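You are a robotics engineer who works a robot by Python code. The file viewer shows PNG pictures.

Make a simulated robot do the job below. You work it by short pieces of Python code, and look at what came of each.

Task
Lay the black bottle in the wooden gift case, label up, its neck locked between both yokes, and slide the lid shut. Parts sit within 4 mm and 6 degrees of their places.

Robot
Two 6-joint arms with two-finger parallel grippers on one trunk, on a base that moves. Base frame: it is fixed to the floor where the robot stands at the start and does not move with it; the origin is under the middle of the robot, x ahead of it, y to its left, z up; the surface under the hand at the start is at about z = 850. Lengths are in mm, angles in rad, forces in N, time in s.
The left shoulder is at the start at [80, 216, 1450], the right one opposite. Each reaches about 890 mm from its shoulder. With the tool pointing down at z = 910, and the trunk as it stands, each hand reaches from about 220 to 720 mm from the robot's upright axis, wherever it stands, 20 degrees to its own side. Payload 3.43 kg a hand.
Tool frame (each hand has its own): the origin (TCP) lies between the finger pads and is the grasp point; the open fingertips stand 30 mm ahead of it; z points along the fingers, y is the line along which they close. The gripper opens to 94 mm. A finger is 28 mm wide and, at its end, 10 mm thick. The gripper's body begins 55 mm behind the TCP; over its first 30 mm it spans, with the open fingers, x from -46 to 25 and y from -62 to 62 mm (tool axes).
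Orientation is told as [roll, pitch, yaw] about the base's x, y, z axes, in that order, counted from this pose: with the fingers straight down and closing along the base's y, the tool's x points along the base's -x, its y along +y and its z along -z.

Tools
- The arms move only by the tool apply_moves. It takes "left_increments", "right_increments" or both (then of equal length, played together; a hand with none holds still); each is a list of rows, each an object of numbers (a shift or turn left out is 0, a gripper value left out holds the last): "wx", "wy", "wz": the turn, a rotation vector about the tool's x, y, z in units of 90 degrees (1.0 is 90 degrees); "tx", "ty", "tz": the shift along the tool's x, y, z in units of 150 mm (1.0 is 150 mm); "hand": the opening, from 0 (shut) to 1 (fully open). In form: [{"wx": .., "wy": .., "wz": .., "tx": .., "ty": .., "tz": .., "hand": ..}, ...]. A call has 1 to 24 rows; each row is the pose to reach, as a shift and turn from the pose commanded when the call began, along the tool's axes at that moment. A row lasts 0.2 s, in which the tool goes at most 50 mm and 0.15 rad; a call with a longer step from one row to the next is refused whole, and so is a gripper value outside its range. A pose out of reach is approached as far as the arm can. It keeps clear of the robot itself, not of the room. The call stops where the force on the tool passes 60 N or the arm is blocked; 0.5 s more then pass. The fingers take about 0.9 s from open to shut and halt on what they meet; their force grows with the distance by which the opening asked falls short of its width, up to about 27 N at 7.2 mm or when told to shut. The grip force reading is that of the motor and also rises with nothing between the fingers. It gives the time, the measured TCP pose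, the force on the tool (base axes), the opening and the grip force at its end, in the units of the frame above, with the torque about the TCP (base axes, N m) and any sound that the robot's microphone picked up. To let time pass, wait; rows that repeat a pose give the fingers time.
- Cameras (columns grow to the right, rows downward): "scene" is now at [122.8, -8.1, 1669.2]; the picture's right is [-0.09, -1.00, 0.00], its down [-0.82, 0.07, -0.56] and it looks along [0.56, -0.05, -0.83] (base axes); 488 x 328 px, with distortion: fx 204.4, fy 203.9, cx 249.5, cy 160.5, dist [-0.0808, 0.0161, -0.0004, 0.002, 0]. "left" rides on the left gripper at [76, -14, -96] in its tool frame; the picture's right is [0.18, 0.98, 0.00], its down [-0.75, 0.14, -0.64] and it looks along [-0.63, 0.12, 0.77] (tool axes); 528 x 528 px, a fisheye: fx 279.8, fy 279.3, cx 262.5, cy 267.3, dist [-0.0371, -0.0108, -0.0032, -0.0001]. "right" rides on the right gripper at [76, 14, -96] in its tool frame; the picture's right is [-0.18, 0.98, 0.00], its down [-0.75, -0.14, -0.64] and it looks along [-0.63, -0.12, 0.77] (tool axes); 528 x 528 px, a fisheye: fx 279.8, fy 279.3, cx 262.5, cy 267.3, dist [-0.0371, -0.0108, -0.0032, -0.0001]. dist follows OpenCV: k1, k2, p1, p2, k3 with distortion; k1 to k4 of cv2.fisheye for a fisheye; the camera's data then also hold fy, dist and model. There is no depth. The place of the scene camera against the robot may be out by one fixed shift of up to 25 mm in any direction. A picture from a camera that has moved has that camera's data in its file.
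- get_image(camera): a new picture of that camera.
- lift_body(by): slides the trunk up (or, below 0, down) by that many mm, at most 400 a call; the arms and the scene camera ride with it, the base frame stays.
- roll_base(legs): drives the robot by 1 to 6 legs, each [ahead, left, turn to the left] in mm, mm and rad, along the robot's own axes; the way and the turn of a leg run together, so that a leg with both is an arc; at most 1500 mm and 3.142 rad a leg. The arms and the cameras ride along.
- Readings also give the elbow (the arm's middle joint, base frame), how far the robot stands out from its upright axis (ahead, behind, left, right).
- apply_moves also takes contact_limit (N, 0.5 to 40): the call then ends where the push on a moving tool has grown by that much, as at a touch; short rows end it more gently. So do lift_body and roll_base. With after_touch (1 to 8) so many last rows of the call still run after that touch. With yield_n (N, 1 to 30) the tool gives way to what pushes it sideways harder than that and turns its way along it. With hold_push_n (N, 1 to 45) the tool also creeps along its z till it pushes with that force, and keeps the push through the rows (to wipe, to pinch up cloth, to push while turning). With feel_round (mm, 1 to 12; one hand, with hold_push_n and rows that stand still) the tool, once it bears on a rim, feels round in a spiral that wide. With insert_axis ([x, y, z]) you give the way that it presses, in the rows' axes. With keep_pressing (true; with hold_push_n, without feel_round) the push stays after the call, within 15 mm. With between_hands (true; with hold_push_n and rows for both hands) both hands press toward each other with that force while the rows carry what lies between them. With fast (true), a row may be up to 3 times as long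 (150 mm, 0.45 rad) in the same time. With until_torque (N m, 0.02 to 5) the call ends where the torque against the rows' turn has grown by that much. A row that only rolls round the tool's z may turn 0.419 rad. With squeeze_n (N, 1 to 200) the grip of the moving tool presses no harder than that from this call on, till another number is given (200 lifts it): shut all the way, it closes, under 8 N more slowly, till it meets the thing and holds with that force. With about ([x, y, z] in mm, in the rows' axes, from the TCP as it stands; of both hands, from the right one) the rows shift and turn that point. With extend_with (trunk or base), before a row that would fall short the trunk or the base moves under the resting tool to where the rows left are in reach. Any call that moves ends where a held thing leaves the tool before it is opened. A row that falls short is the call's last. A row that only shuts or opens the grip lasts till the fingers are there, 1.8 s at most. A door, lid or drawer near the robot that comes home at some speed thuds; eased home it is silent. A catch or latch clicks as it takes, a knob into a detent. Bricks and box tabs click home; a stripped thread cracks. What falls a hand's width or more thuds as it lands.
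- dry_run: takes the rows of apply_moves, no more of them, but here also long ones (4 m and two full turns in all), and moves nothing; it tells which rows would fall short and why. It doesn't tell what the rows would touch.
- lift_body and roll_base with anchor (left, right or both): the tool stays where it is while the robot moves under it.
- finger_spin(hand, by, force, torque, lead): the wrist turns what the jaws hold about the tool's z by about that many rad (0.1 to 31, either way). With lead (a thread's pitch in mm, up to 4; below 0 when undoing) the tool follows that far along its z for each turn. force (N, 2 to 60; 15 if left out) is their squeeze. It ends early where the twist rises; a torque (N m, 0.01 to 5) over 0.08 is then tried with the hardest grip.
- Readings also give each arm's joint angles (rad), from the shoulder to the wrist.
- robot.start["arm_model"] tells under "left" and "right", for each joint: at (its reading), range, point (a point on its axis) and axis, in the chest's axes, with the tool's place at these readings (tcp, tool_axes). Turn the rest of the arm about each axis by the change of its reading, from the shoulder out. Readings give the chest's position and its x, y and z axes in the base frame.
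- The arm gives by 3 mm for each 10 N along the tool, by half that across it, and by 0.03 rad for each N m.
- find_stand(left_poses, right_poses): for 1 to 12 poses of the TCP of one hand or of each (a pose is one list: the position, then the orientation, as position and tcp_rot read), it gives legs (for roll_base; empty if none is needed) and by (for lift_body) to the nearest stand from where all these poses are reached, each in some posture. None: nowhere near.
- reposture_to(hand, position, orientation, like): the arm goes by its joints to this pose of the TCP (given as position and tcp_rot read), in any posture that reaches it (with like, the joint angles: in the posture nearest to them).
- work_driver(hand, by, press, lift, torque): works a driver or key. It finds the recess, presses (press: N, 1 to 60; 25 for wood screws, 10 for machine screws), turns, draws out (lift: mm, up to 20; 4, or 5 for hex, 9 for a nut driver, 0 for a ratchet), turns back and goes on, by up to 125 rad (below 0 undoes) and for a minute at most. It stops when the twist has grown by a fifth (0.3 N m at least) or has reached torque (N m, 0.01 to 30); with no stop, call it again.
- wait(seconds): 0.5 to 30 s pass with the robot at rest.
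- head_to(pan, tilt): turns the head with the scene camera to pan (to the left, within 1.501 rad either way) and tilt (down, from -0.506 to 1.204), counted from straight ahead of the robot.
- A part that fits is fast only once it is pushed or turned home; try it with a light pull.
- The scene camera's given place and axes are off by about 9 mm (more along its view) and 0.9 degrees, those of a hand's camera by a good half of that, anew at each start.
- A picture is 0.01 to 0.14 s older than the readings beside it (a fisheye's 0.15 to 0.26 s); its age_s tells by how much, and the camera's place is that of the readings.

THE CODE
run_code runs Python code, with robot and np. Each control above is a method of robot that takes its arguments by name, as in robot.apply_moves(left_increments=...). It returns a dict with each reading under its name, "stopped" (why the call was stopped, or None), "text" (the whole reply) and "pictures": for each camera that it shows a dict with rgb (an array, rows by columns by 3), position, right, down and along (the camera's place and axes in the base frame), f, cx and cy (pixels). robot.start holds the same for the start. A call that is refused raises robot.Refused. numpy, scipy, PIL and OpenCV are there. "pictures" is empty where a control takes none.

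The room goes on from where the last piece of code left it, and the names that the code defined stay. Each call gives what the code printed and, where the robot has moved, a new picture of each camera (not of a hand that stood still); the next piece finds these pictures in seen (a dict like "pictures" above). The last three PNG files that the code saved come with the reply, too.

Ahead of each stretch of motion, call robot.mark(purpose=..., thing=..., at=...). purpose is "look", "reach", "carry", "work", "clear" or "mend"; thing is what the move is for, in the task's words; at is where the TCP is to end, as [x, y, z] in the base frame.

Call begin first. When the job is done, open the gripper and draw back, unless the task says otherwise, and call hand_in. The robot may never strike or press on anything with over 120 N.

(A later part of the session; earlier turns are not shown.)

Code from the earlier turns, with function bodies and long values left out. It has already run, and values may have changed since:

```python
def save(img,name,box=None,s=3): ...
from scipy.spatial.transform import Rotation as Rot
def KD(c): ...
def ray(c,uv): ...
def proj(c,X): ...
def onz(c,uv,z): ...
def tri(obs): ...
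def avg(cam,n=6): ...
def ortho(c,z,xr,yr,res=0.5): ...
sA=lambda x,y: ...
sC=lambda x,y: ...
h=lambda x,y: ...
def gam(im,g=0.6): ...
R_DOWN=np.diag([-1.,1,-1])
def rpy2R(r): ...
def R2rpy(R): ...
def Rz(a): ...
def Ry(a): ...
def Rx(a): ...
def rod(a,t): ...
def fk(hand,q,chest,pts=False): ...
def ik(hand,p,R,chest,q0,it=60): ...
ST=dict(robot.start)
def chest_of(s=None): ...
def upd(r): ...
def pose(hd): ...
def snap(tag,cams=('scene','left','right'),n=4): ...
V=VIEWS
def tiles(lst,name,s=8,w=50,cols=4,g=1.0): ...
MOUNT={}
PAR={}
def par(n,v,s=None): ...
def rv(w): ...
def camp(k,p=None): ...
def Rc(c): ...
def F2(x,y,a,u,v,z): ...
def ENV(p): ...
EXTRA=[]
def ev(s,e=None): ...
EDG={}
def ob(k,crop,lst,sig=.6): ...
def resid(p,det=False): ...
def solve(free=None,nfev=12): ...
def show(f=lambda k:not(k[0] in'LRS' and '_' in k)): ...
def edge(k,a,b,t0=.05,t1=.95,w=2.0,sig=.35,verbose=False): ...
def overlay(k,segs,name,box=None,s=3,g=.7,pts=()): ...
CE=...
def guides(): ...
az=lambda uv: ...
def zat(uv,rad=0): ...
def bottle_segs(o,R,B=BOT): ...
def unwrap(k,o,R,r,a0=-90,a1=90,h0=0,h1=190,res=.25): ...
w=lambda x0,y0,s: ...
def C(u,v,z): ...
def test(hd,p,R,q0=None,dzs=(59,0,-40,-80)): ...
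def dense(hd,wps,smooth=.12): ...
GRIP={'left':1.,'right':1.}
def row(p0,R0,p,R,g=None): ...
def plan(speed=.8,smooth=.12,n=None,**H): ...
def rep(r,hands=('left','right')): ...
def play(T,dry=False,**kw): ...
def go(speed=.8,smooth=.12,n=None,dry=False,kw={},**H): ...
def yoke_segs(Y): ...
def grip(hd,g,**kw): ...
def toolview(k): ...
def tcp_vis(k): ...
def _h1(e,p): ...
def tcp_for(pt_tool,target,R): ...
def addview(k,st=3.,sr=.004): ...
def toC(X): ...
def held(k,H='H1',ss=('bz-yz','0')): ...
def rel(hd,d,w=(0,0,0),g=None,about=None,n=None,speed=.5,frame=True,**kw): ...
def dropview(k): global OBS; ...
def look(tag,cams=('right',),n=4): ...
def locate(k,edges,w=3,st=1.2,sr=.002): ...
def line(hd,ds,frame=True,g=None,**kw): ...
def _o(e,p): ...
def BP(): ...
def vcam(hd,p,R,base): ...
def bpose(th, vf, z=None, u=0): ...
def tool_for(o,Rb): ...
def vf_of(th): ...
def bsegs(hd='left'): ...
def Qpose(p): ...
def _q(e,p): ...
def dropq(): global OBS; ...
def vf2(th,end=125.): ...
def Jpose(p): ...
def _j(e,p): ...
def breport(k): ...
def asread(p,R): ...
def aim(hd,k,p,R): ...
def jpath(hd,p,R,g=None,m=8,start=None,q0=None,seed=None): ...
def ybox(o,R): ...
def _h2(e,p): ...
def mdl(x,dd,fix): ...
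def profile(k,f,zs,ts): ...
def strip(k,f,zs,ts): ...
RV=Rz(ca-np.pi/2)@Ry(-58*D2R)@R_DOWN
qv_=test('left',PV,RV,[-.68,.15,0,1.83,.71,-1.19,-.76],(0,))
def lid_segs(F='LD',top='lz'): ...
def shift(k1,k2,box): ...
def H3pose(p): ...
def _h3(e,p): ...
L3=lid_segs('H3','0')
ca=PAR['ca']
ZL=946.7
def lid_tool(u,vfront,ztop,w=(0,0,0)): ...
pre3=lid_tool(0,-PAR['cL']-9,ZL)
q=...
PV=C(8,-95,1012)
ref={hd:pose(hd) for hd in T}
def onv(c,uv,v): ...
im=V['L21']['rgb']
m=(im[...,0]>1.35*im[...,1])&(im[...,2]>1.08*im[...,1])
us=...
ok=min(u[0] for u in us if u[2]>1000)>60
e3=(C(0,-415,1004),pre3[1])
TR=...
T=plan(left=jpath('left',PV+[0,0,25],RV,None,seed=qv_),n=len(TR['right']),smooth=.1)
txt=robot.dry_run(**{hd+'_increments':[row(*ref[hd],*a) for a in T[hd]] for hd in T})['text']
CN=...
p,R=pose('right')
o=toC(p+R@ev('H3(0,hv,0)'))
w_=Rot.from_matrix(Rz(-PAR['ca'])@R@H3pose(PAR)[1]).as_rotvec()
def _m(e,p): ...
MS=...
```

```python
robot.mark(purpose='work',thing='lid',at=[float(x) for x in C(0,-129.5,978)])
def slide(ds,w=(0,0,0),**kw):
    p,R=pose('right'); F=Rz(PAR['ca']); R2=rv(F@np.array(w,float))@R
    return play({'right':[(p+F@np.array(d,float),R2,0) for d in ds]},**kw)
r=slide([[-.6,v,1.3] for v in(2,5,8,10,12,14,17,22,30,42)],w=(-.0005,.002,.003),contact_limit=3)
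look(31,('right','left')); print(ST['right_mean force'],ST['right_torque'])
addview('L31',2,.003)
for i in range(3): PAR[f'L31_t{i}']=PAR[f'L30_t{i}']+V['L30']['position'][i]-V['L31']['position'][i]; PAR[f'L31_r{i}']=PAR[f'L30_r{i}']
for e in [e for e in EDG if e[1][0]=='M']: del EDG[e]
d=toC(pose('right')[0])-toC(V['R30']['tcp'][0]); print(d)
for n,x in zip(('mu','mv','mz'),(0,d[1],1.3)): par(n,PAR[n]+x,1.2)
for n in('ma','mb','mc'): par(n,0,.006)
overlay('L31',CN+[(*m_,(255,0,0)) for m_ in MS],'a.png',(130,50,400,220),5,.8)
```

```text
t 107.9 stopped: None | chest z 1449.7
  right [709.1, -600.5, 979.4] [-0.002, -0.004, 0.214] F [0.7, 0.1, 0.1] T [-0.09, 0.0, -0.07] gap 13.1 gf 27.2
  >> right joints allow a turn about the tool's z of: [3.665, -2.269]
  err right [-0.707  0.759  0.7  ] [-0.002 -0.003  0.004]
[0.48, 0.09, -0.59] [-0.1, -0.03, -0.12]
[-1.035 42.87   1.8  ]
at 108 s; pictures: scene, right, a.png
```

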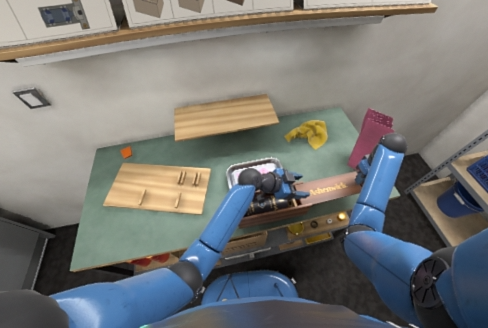

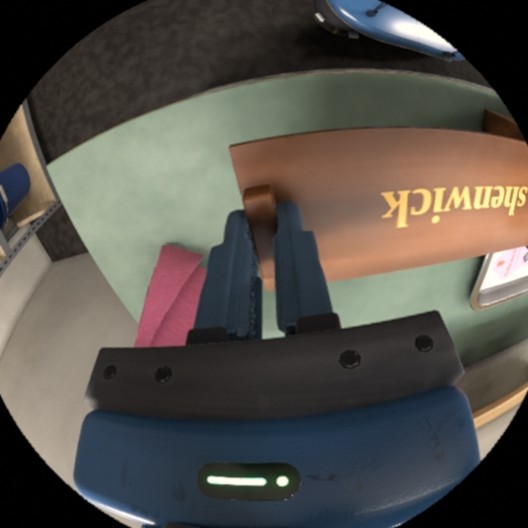

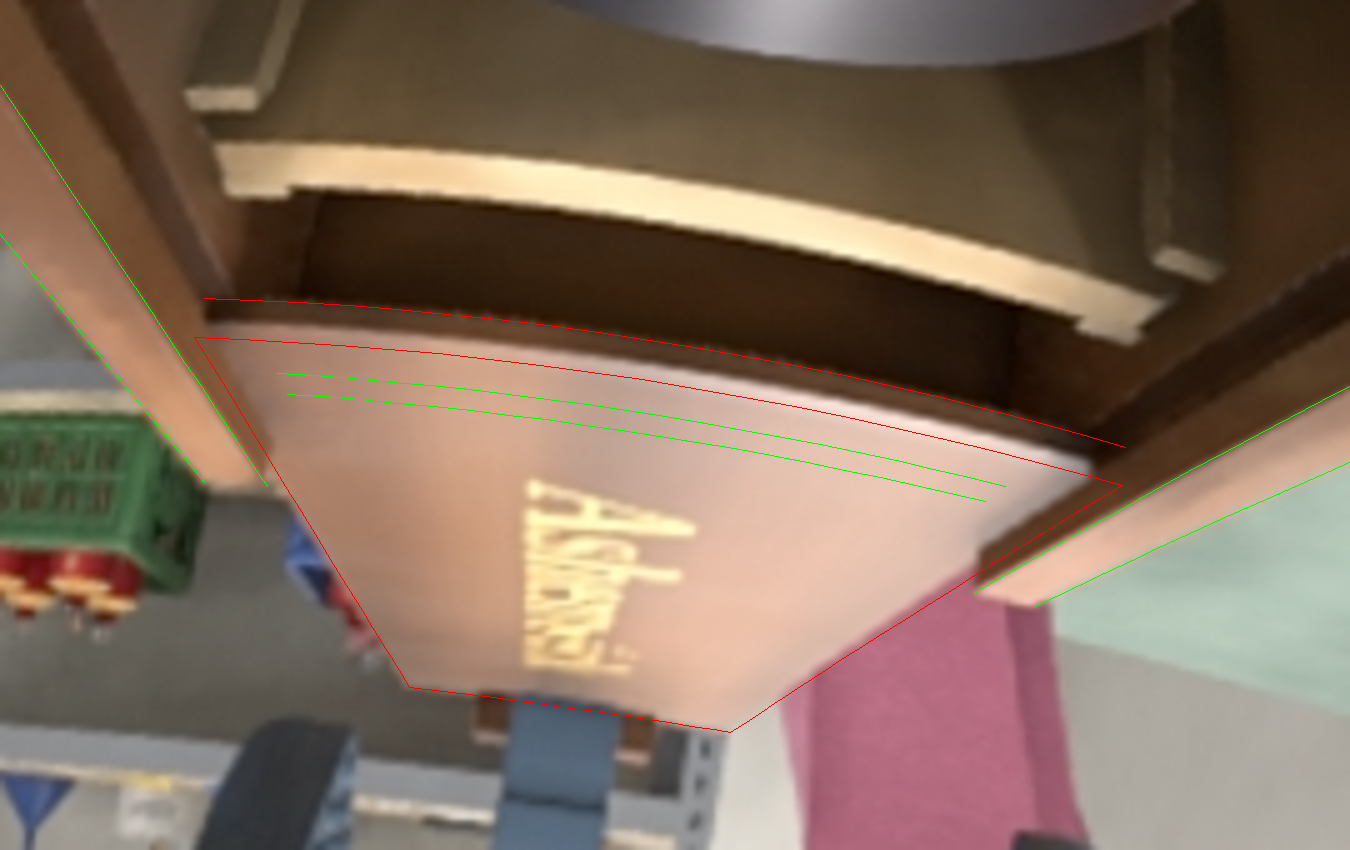

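```python
def slide2(vs,du=0,dz=0,w=(0,0,0),up=.25,**kw):
    p,R=pose('right'); pl,Rl=pose('left'); F=Rz(PAR['ca']); R2=rv(F@np.array(w,float))@R
    return play({'right':[(p+F@np.array([du,v,dz],float),R2,0) for v in vs],'left':[(pl+F@np.array([0,v*.96,v*up]),Rl,GRIP['left']) for v in vs]},**kw)
r=slide2([5,15,40,70,100,130],du=.3,dz=-.2,w=(.001,.002,-.003),contact_limit=5)
look(32,('right','left','scene')); print(ST['right_mean force'],ST['right_torque'],toC(pose('right')[0]))
overlay('R32',list(CE.values()),'a.png',(200,80,528,320),4,.8)
```

```text
t 114.0 stopped: None | chest z 1449.7
  right [683.5, -474.6, 978.2] [0.0, 0.002, 0.213] F [0.8, -0.5, -2.4] T [-0.21, -0.09, -0.05] gap 13.1 gf 27.2
  left [634.7, -213.5, 1043.9] [0.0, -1.013, -1.364] F [0.0, -1.6, -0.1] T [-0.02, 0.01, 0.02] gap 64.4 gf 0.1
  >> left joints allow a turn about the tool's z of: [1.92, -4.014]
  >> right joints allow a turn about the tool's z of: [3.491, -2.443]
  err right [ 1.263 -1.273 -0.8  ] [-0.001  0.003  0.004]
  err left [-1.134 -1.226 -1.1  ] [-0.001  0.001 -0.004]
[-0.42, 0.16, -1.82] [-0.11, -0.13, 0.01] [  -0.203 -234.91   978.1  ]
at 115 s; pictures: scene, right, left, a.png
```

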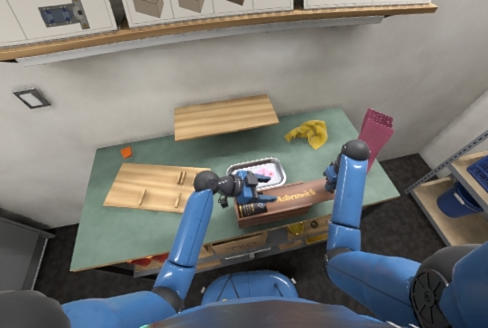

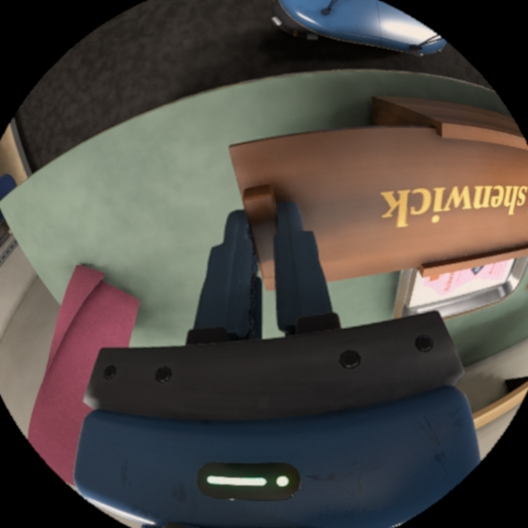

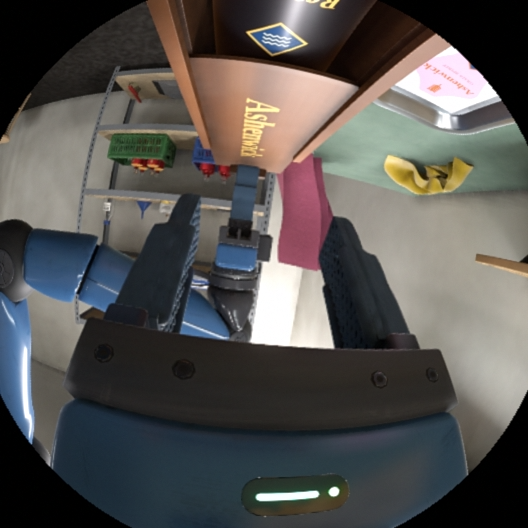

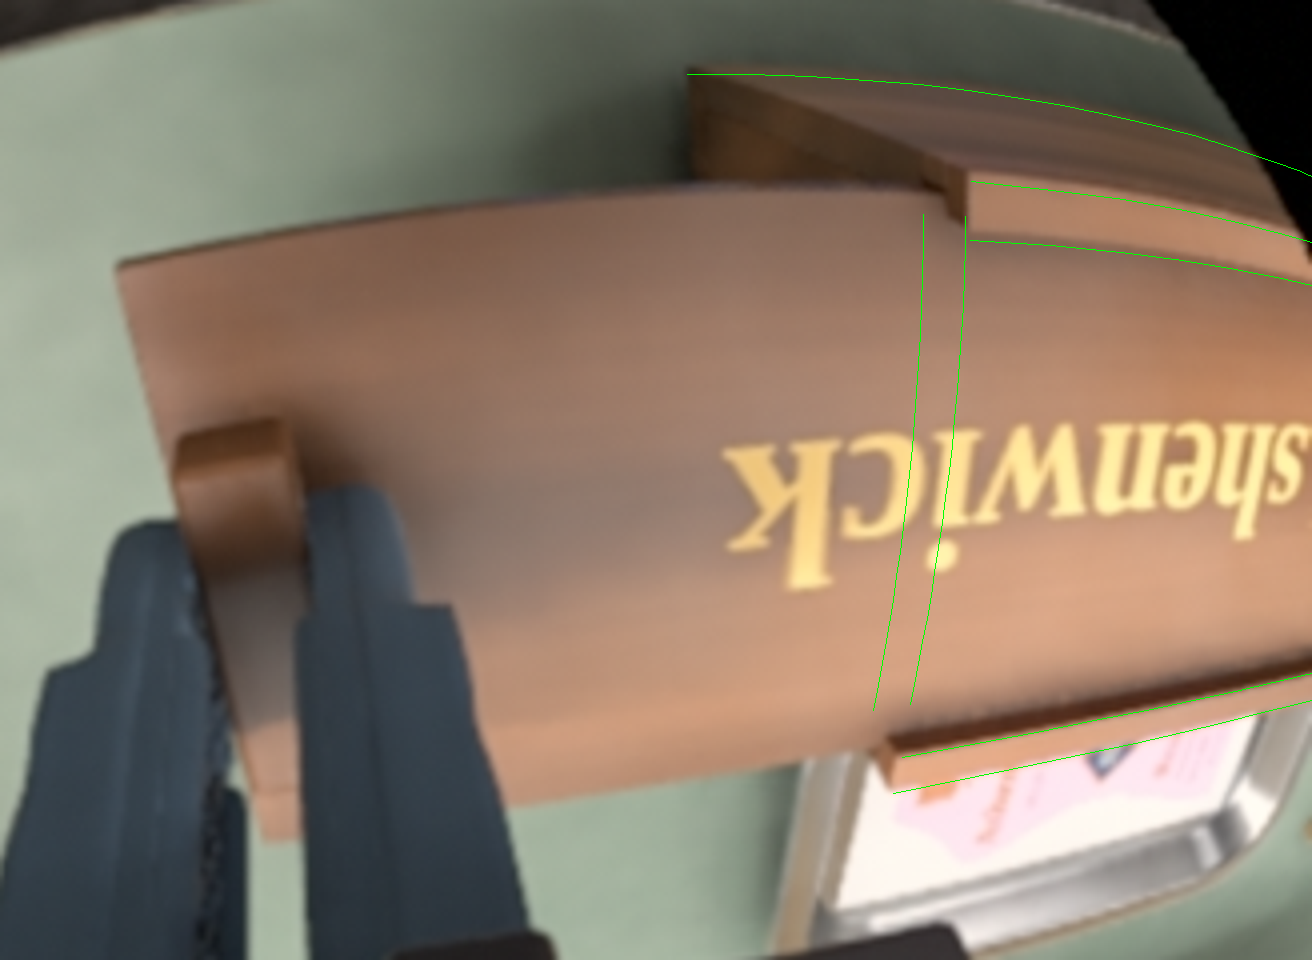

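```python
r=slide2([5,15,40,70,92,98,101,103,104.5,106,107,108],du=-.3,dz=-.5,w=(0,-.003,0),contact_limit=4.5)
look(33,('right','left','scene')); print(ST['right_mean force'],ST['right_torque'],toC(pose('right')[0]))
overlay('R33',list(CE.values()),'a.png',(190,70,400,320),4.5,.8)
overlay('S33',list(CE.values()),'b.png',(225,170,320,235),12,.7)
```

```text
t 120.1 stopped: stopped in row 12 (right hand): the force on the tool changed by as much as was asked; the commanded pose now lies on the row's line, as far along as the tool got | chest z 1449.7
  right [660.6, -371.7, 977.8] [0.002, 0.002, 0.213] F [-0.4, 0.7, -2.1] T [-0.13, -0.06, -0.09] gap 13.1 gf 27.1
  left [613.7, -113.1, 1070.7] [0.002, -1.012, -1.364] F [-0.1, -0.6, -0.2] T [-0.02, 0.0, 0.02] gap 64.4 gf 0.1
  >> left joints allow a turn about the tool's z of: [1.745, -4.014]
  >> right joints allow a turn about the tool's z of: [3.142, -2.793]
  >> stopped in row 12 (right hand): the force on the tool changed by as much as was asked; the commanded pose now lies on the row's line, as far along as the tool got
  err right [-0.063 -2.637  0.2  ] [-0.001  0.003  0.   ]
  err left [ 0.638 -0.776 -0.1  ] [0. 0. 0.]
[0.05, -0.04, -2.38] [-0.12, -0.07, -0.05] [  -1.117 -129.474  977.8  ]
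at 121 s; pictures: scene, right, left, a.png, b.png
```

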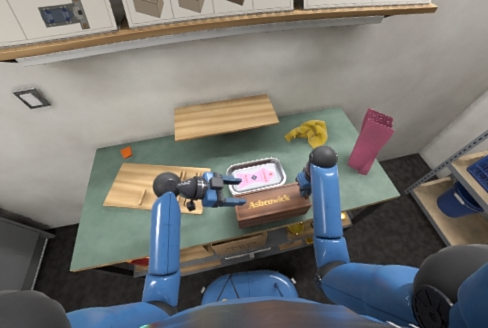

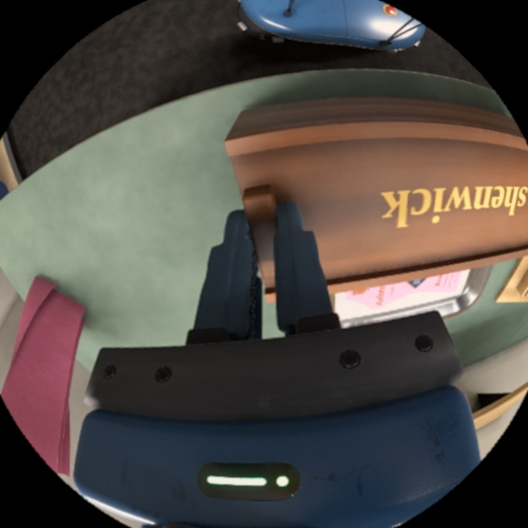

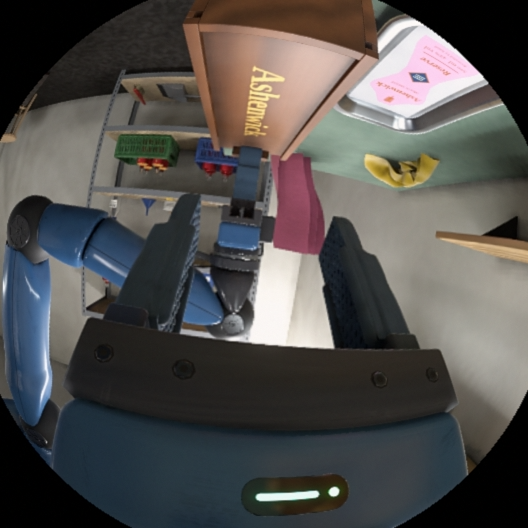

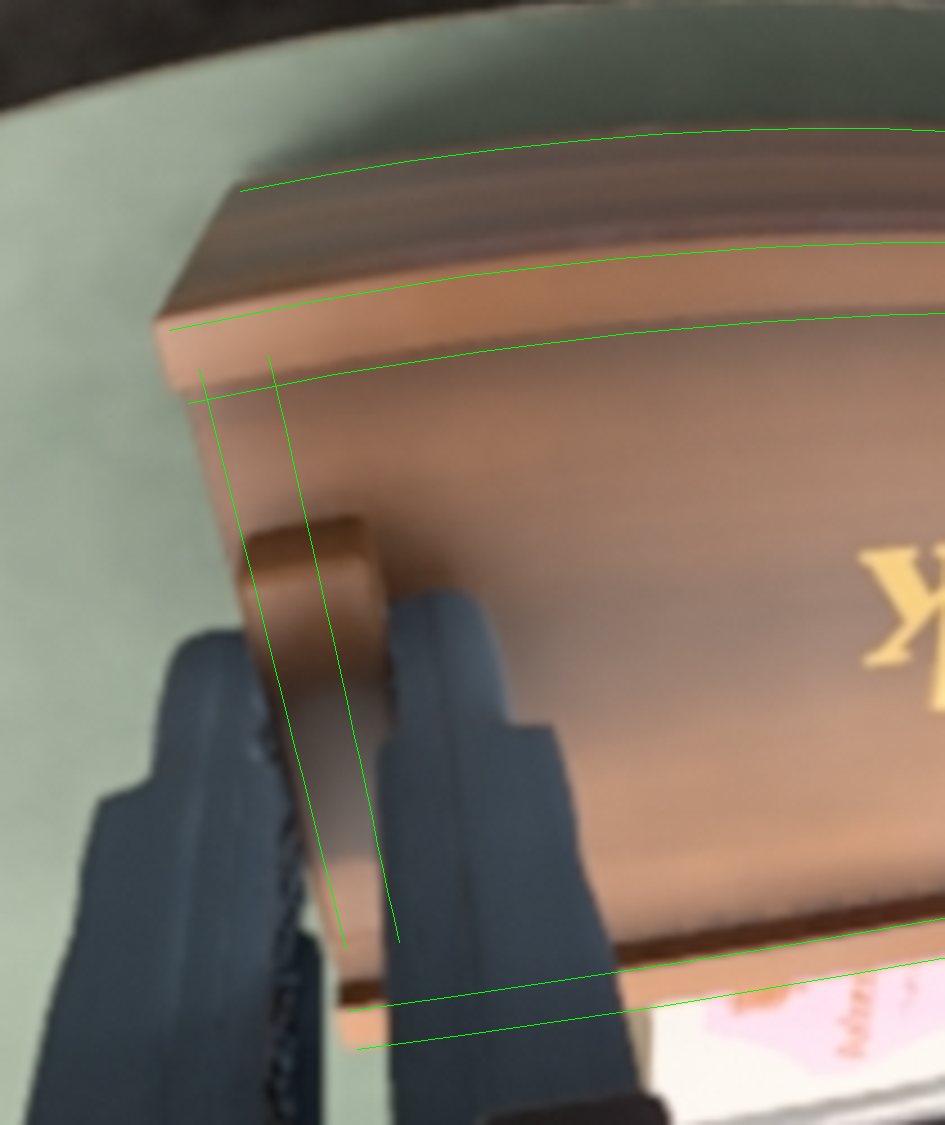

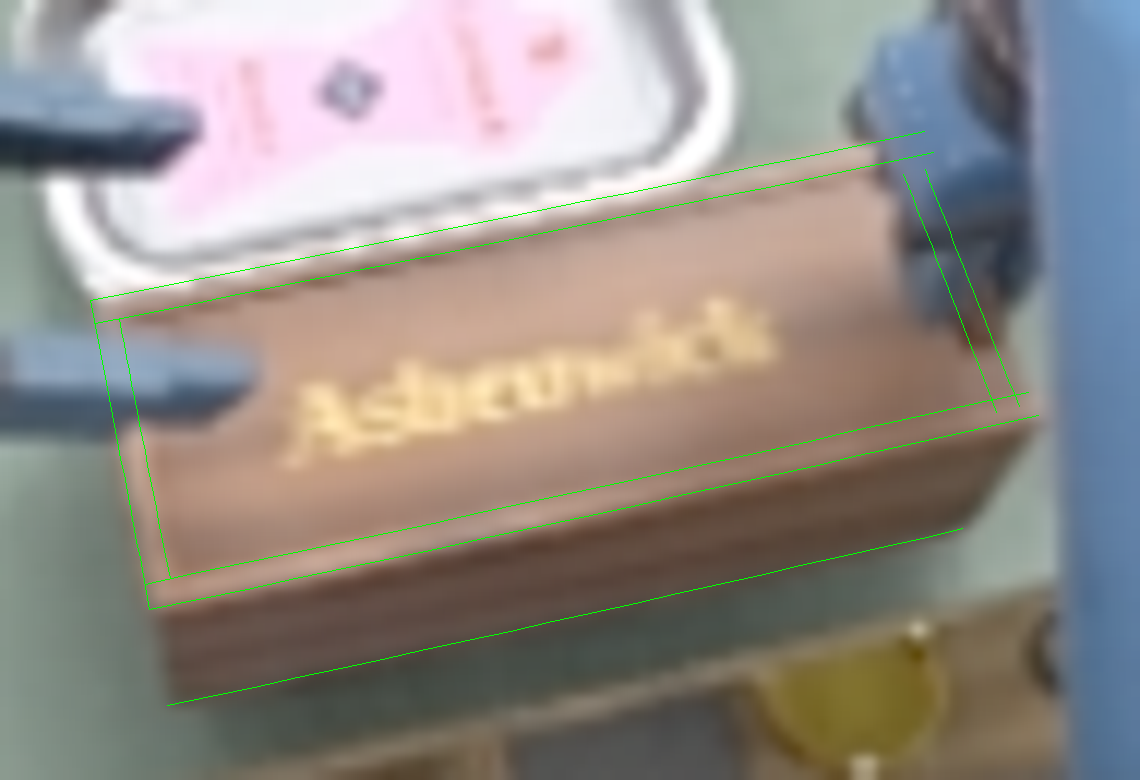

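```python
p0,R0_=pose('right'); pe=C(10,-205,1050); Re=Rz(PAR['ca'])@Ry(-.35)@R_DOWN
robot.mark(purpose='clear',thing='lid',at=[float(x) for x in pe])
r=grip('right',.4)
T=plan(right=[(p0+[0,0,30],Rz(PAR['ca'])@Ry(-.12)@R_DOWN,.55),(pe,Re,1.)],speed=.6,smooth=.06)
pr,Rr=pose('right'); txt=robot.dry_run(right_increments=[row(pr,Rr,*a) for a in T['right']])['text']; print(txt)
if txt.startswith('every row') and ST['right_finger_gap']>25: r=play(T)
look(34,('right','left','scene'))
save(gam(V['R34']['rgb'],.8),'a.png',(270,20,528,240),5)
save(gam(V['L34']['rgb'],.8),'b.png',(160,0,400,190),5)
save(gam(V['S34']['rgb'],.8),'c.png',(60,90,420,280),3.6)
```

```text
t 121.4 stopped: None | chest z 1448.6
  right [660.1, -370.4, 978.8] [0.002, 0.002, 0.213] F [0.5, 0.6, -0.1] T [0.01, -0.02, -0.01] gap 37.3 gf 0.0
  >> left_mean force: [-0.16, -0.07, -0.07]
  >> right_mean force: [-0.48, -0.65, -1.26]
  >> right joints allow a turn about the tool's z of: [3.142, -2.793]
every row is in reach
t 123.1 stopped: None | chest z 1448.6
  right [687.0, -444.3, 1049.4] [-0.006, -0.352, 0.216] F [-0.3, 0.2, 0.3] T [-0.01, 0.01, 0.01] gap 93.9 gf 0.1
  >> right joints allow a turn about the tool's z of: [3.316, -2.443]
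  err right [-0.305 -1.084 -0.6  ] [-0.005 -0.003  0.003]
at 124 s; pictures: scene, right, a.png, b.png, c.png
```

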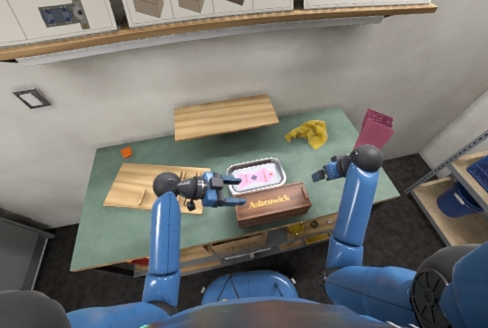

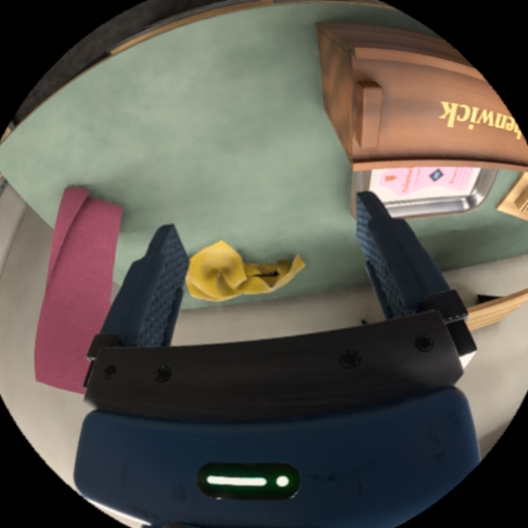

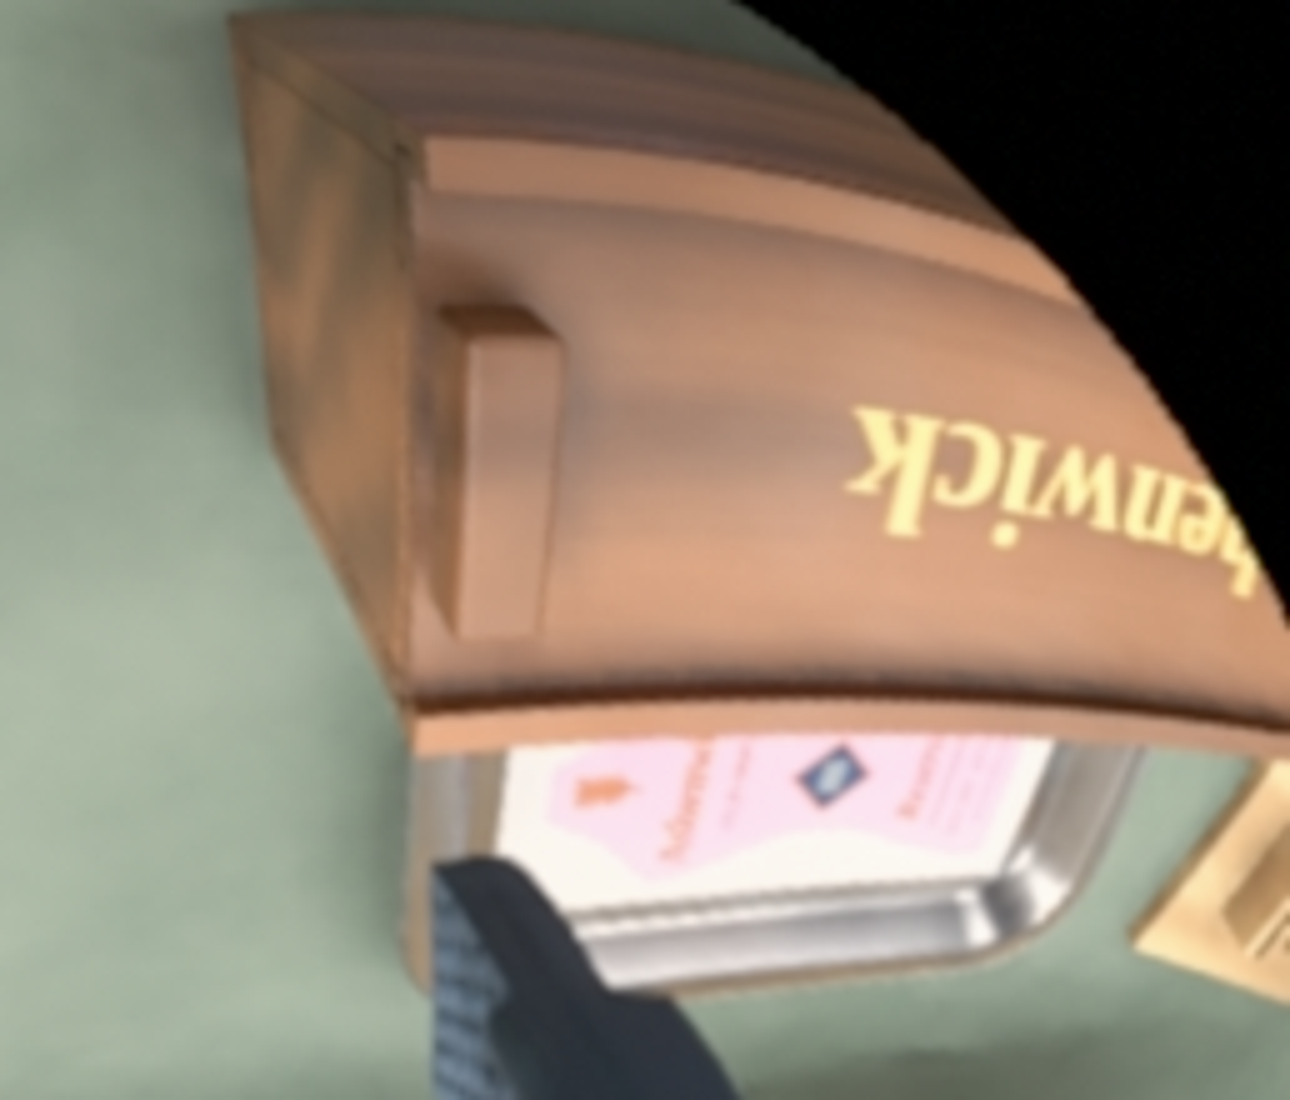

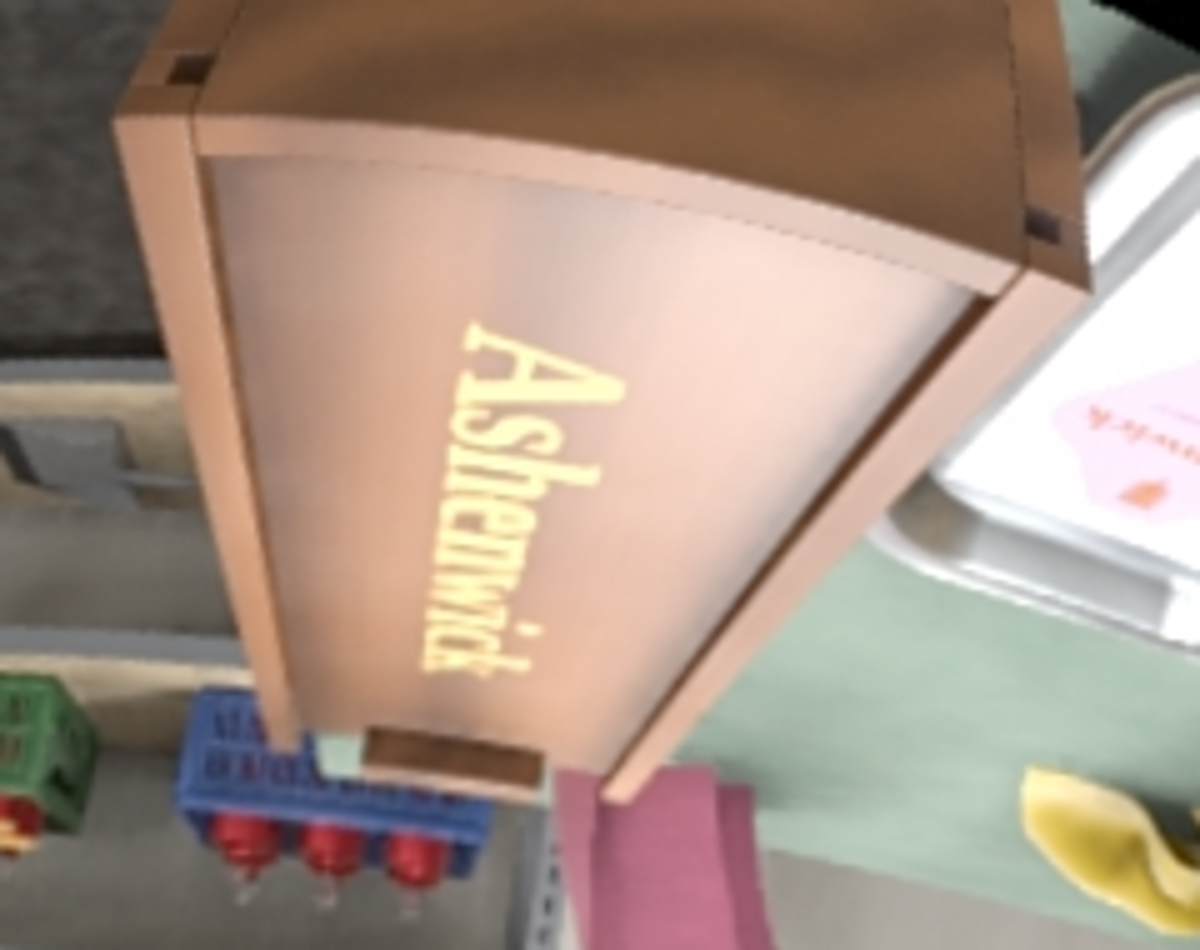

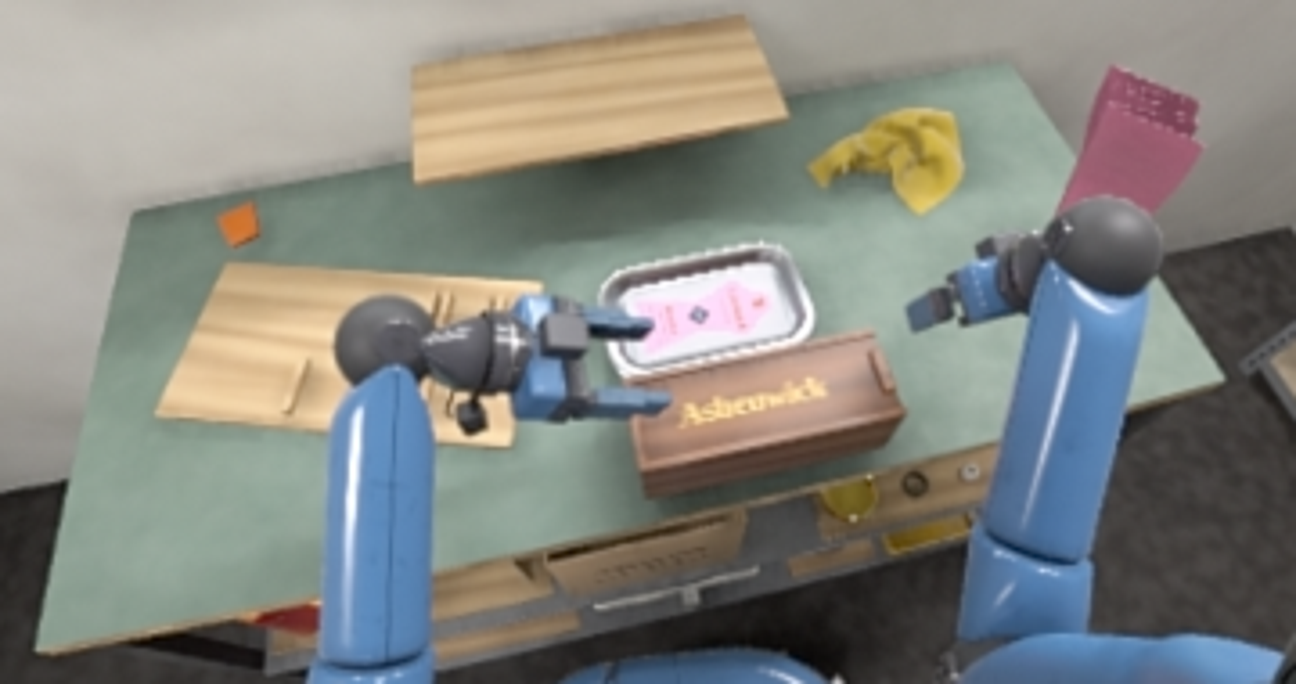

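Request:
hand_in()

```text
Handed in.
```

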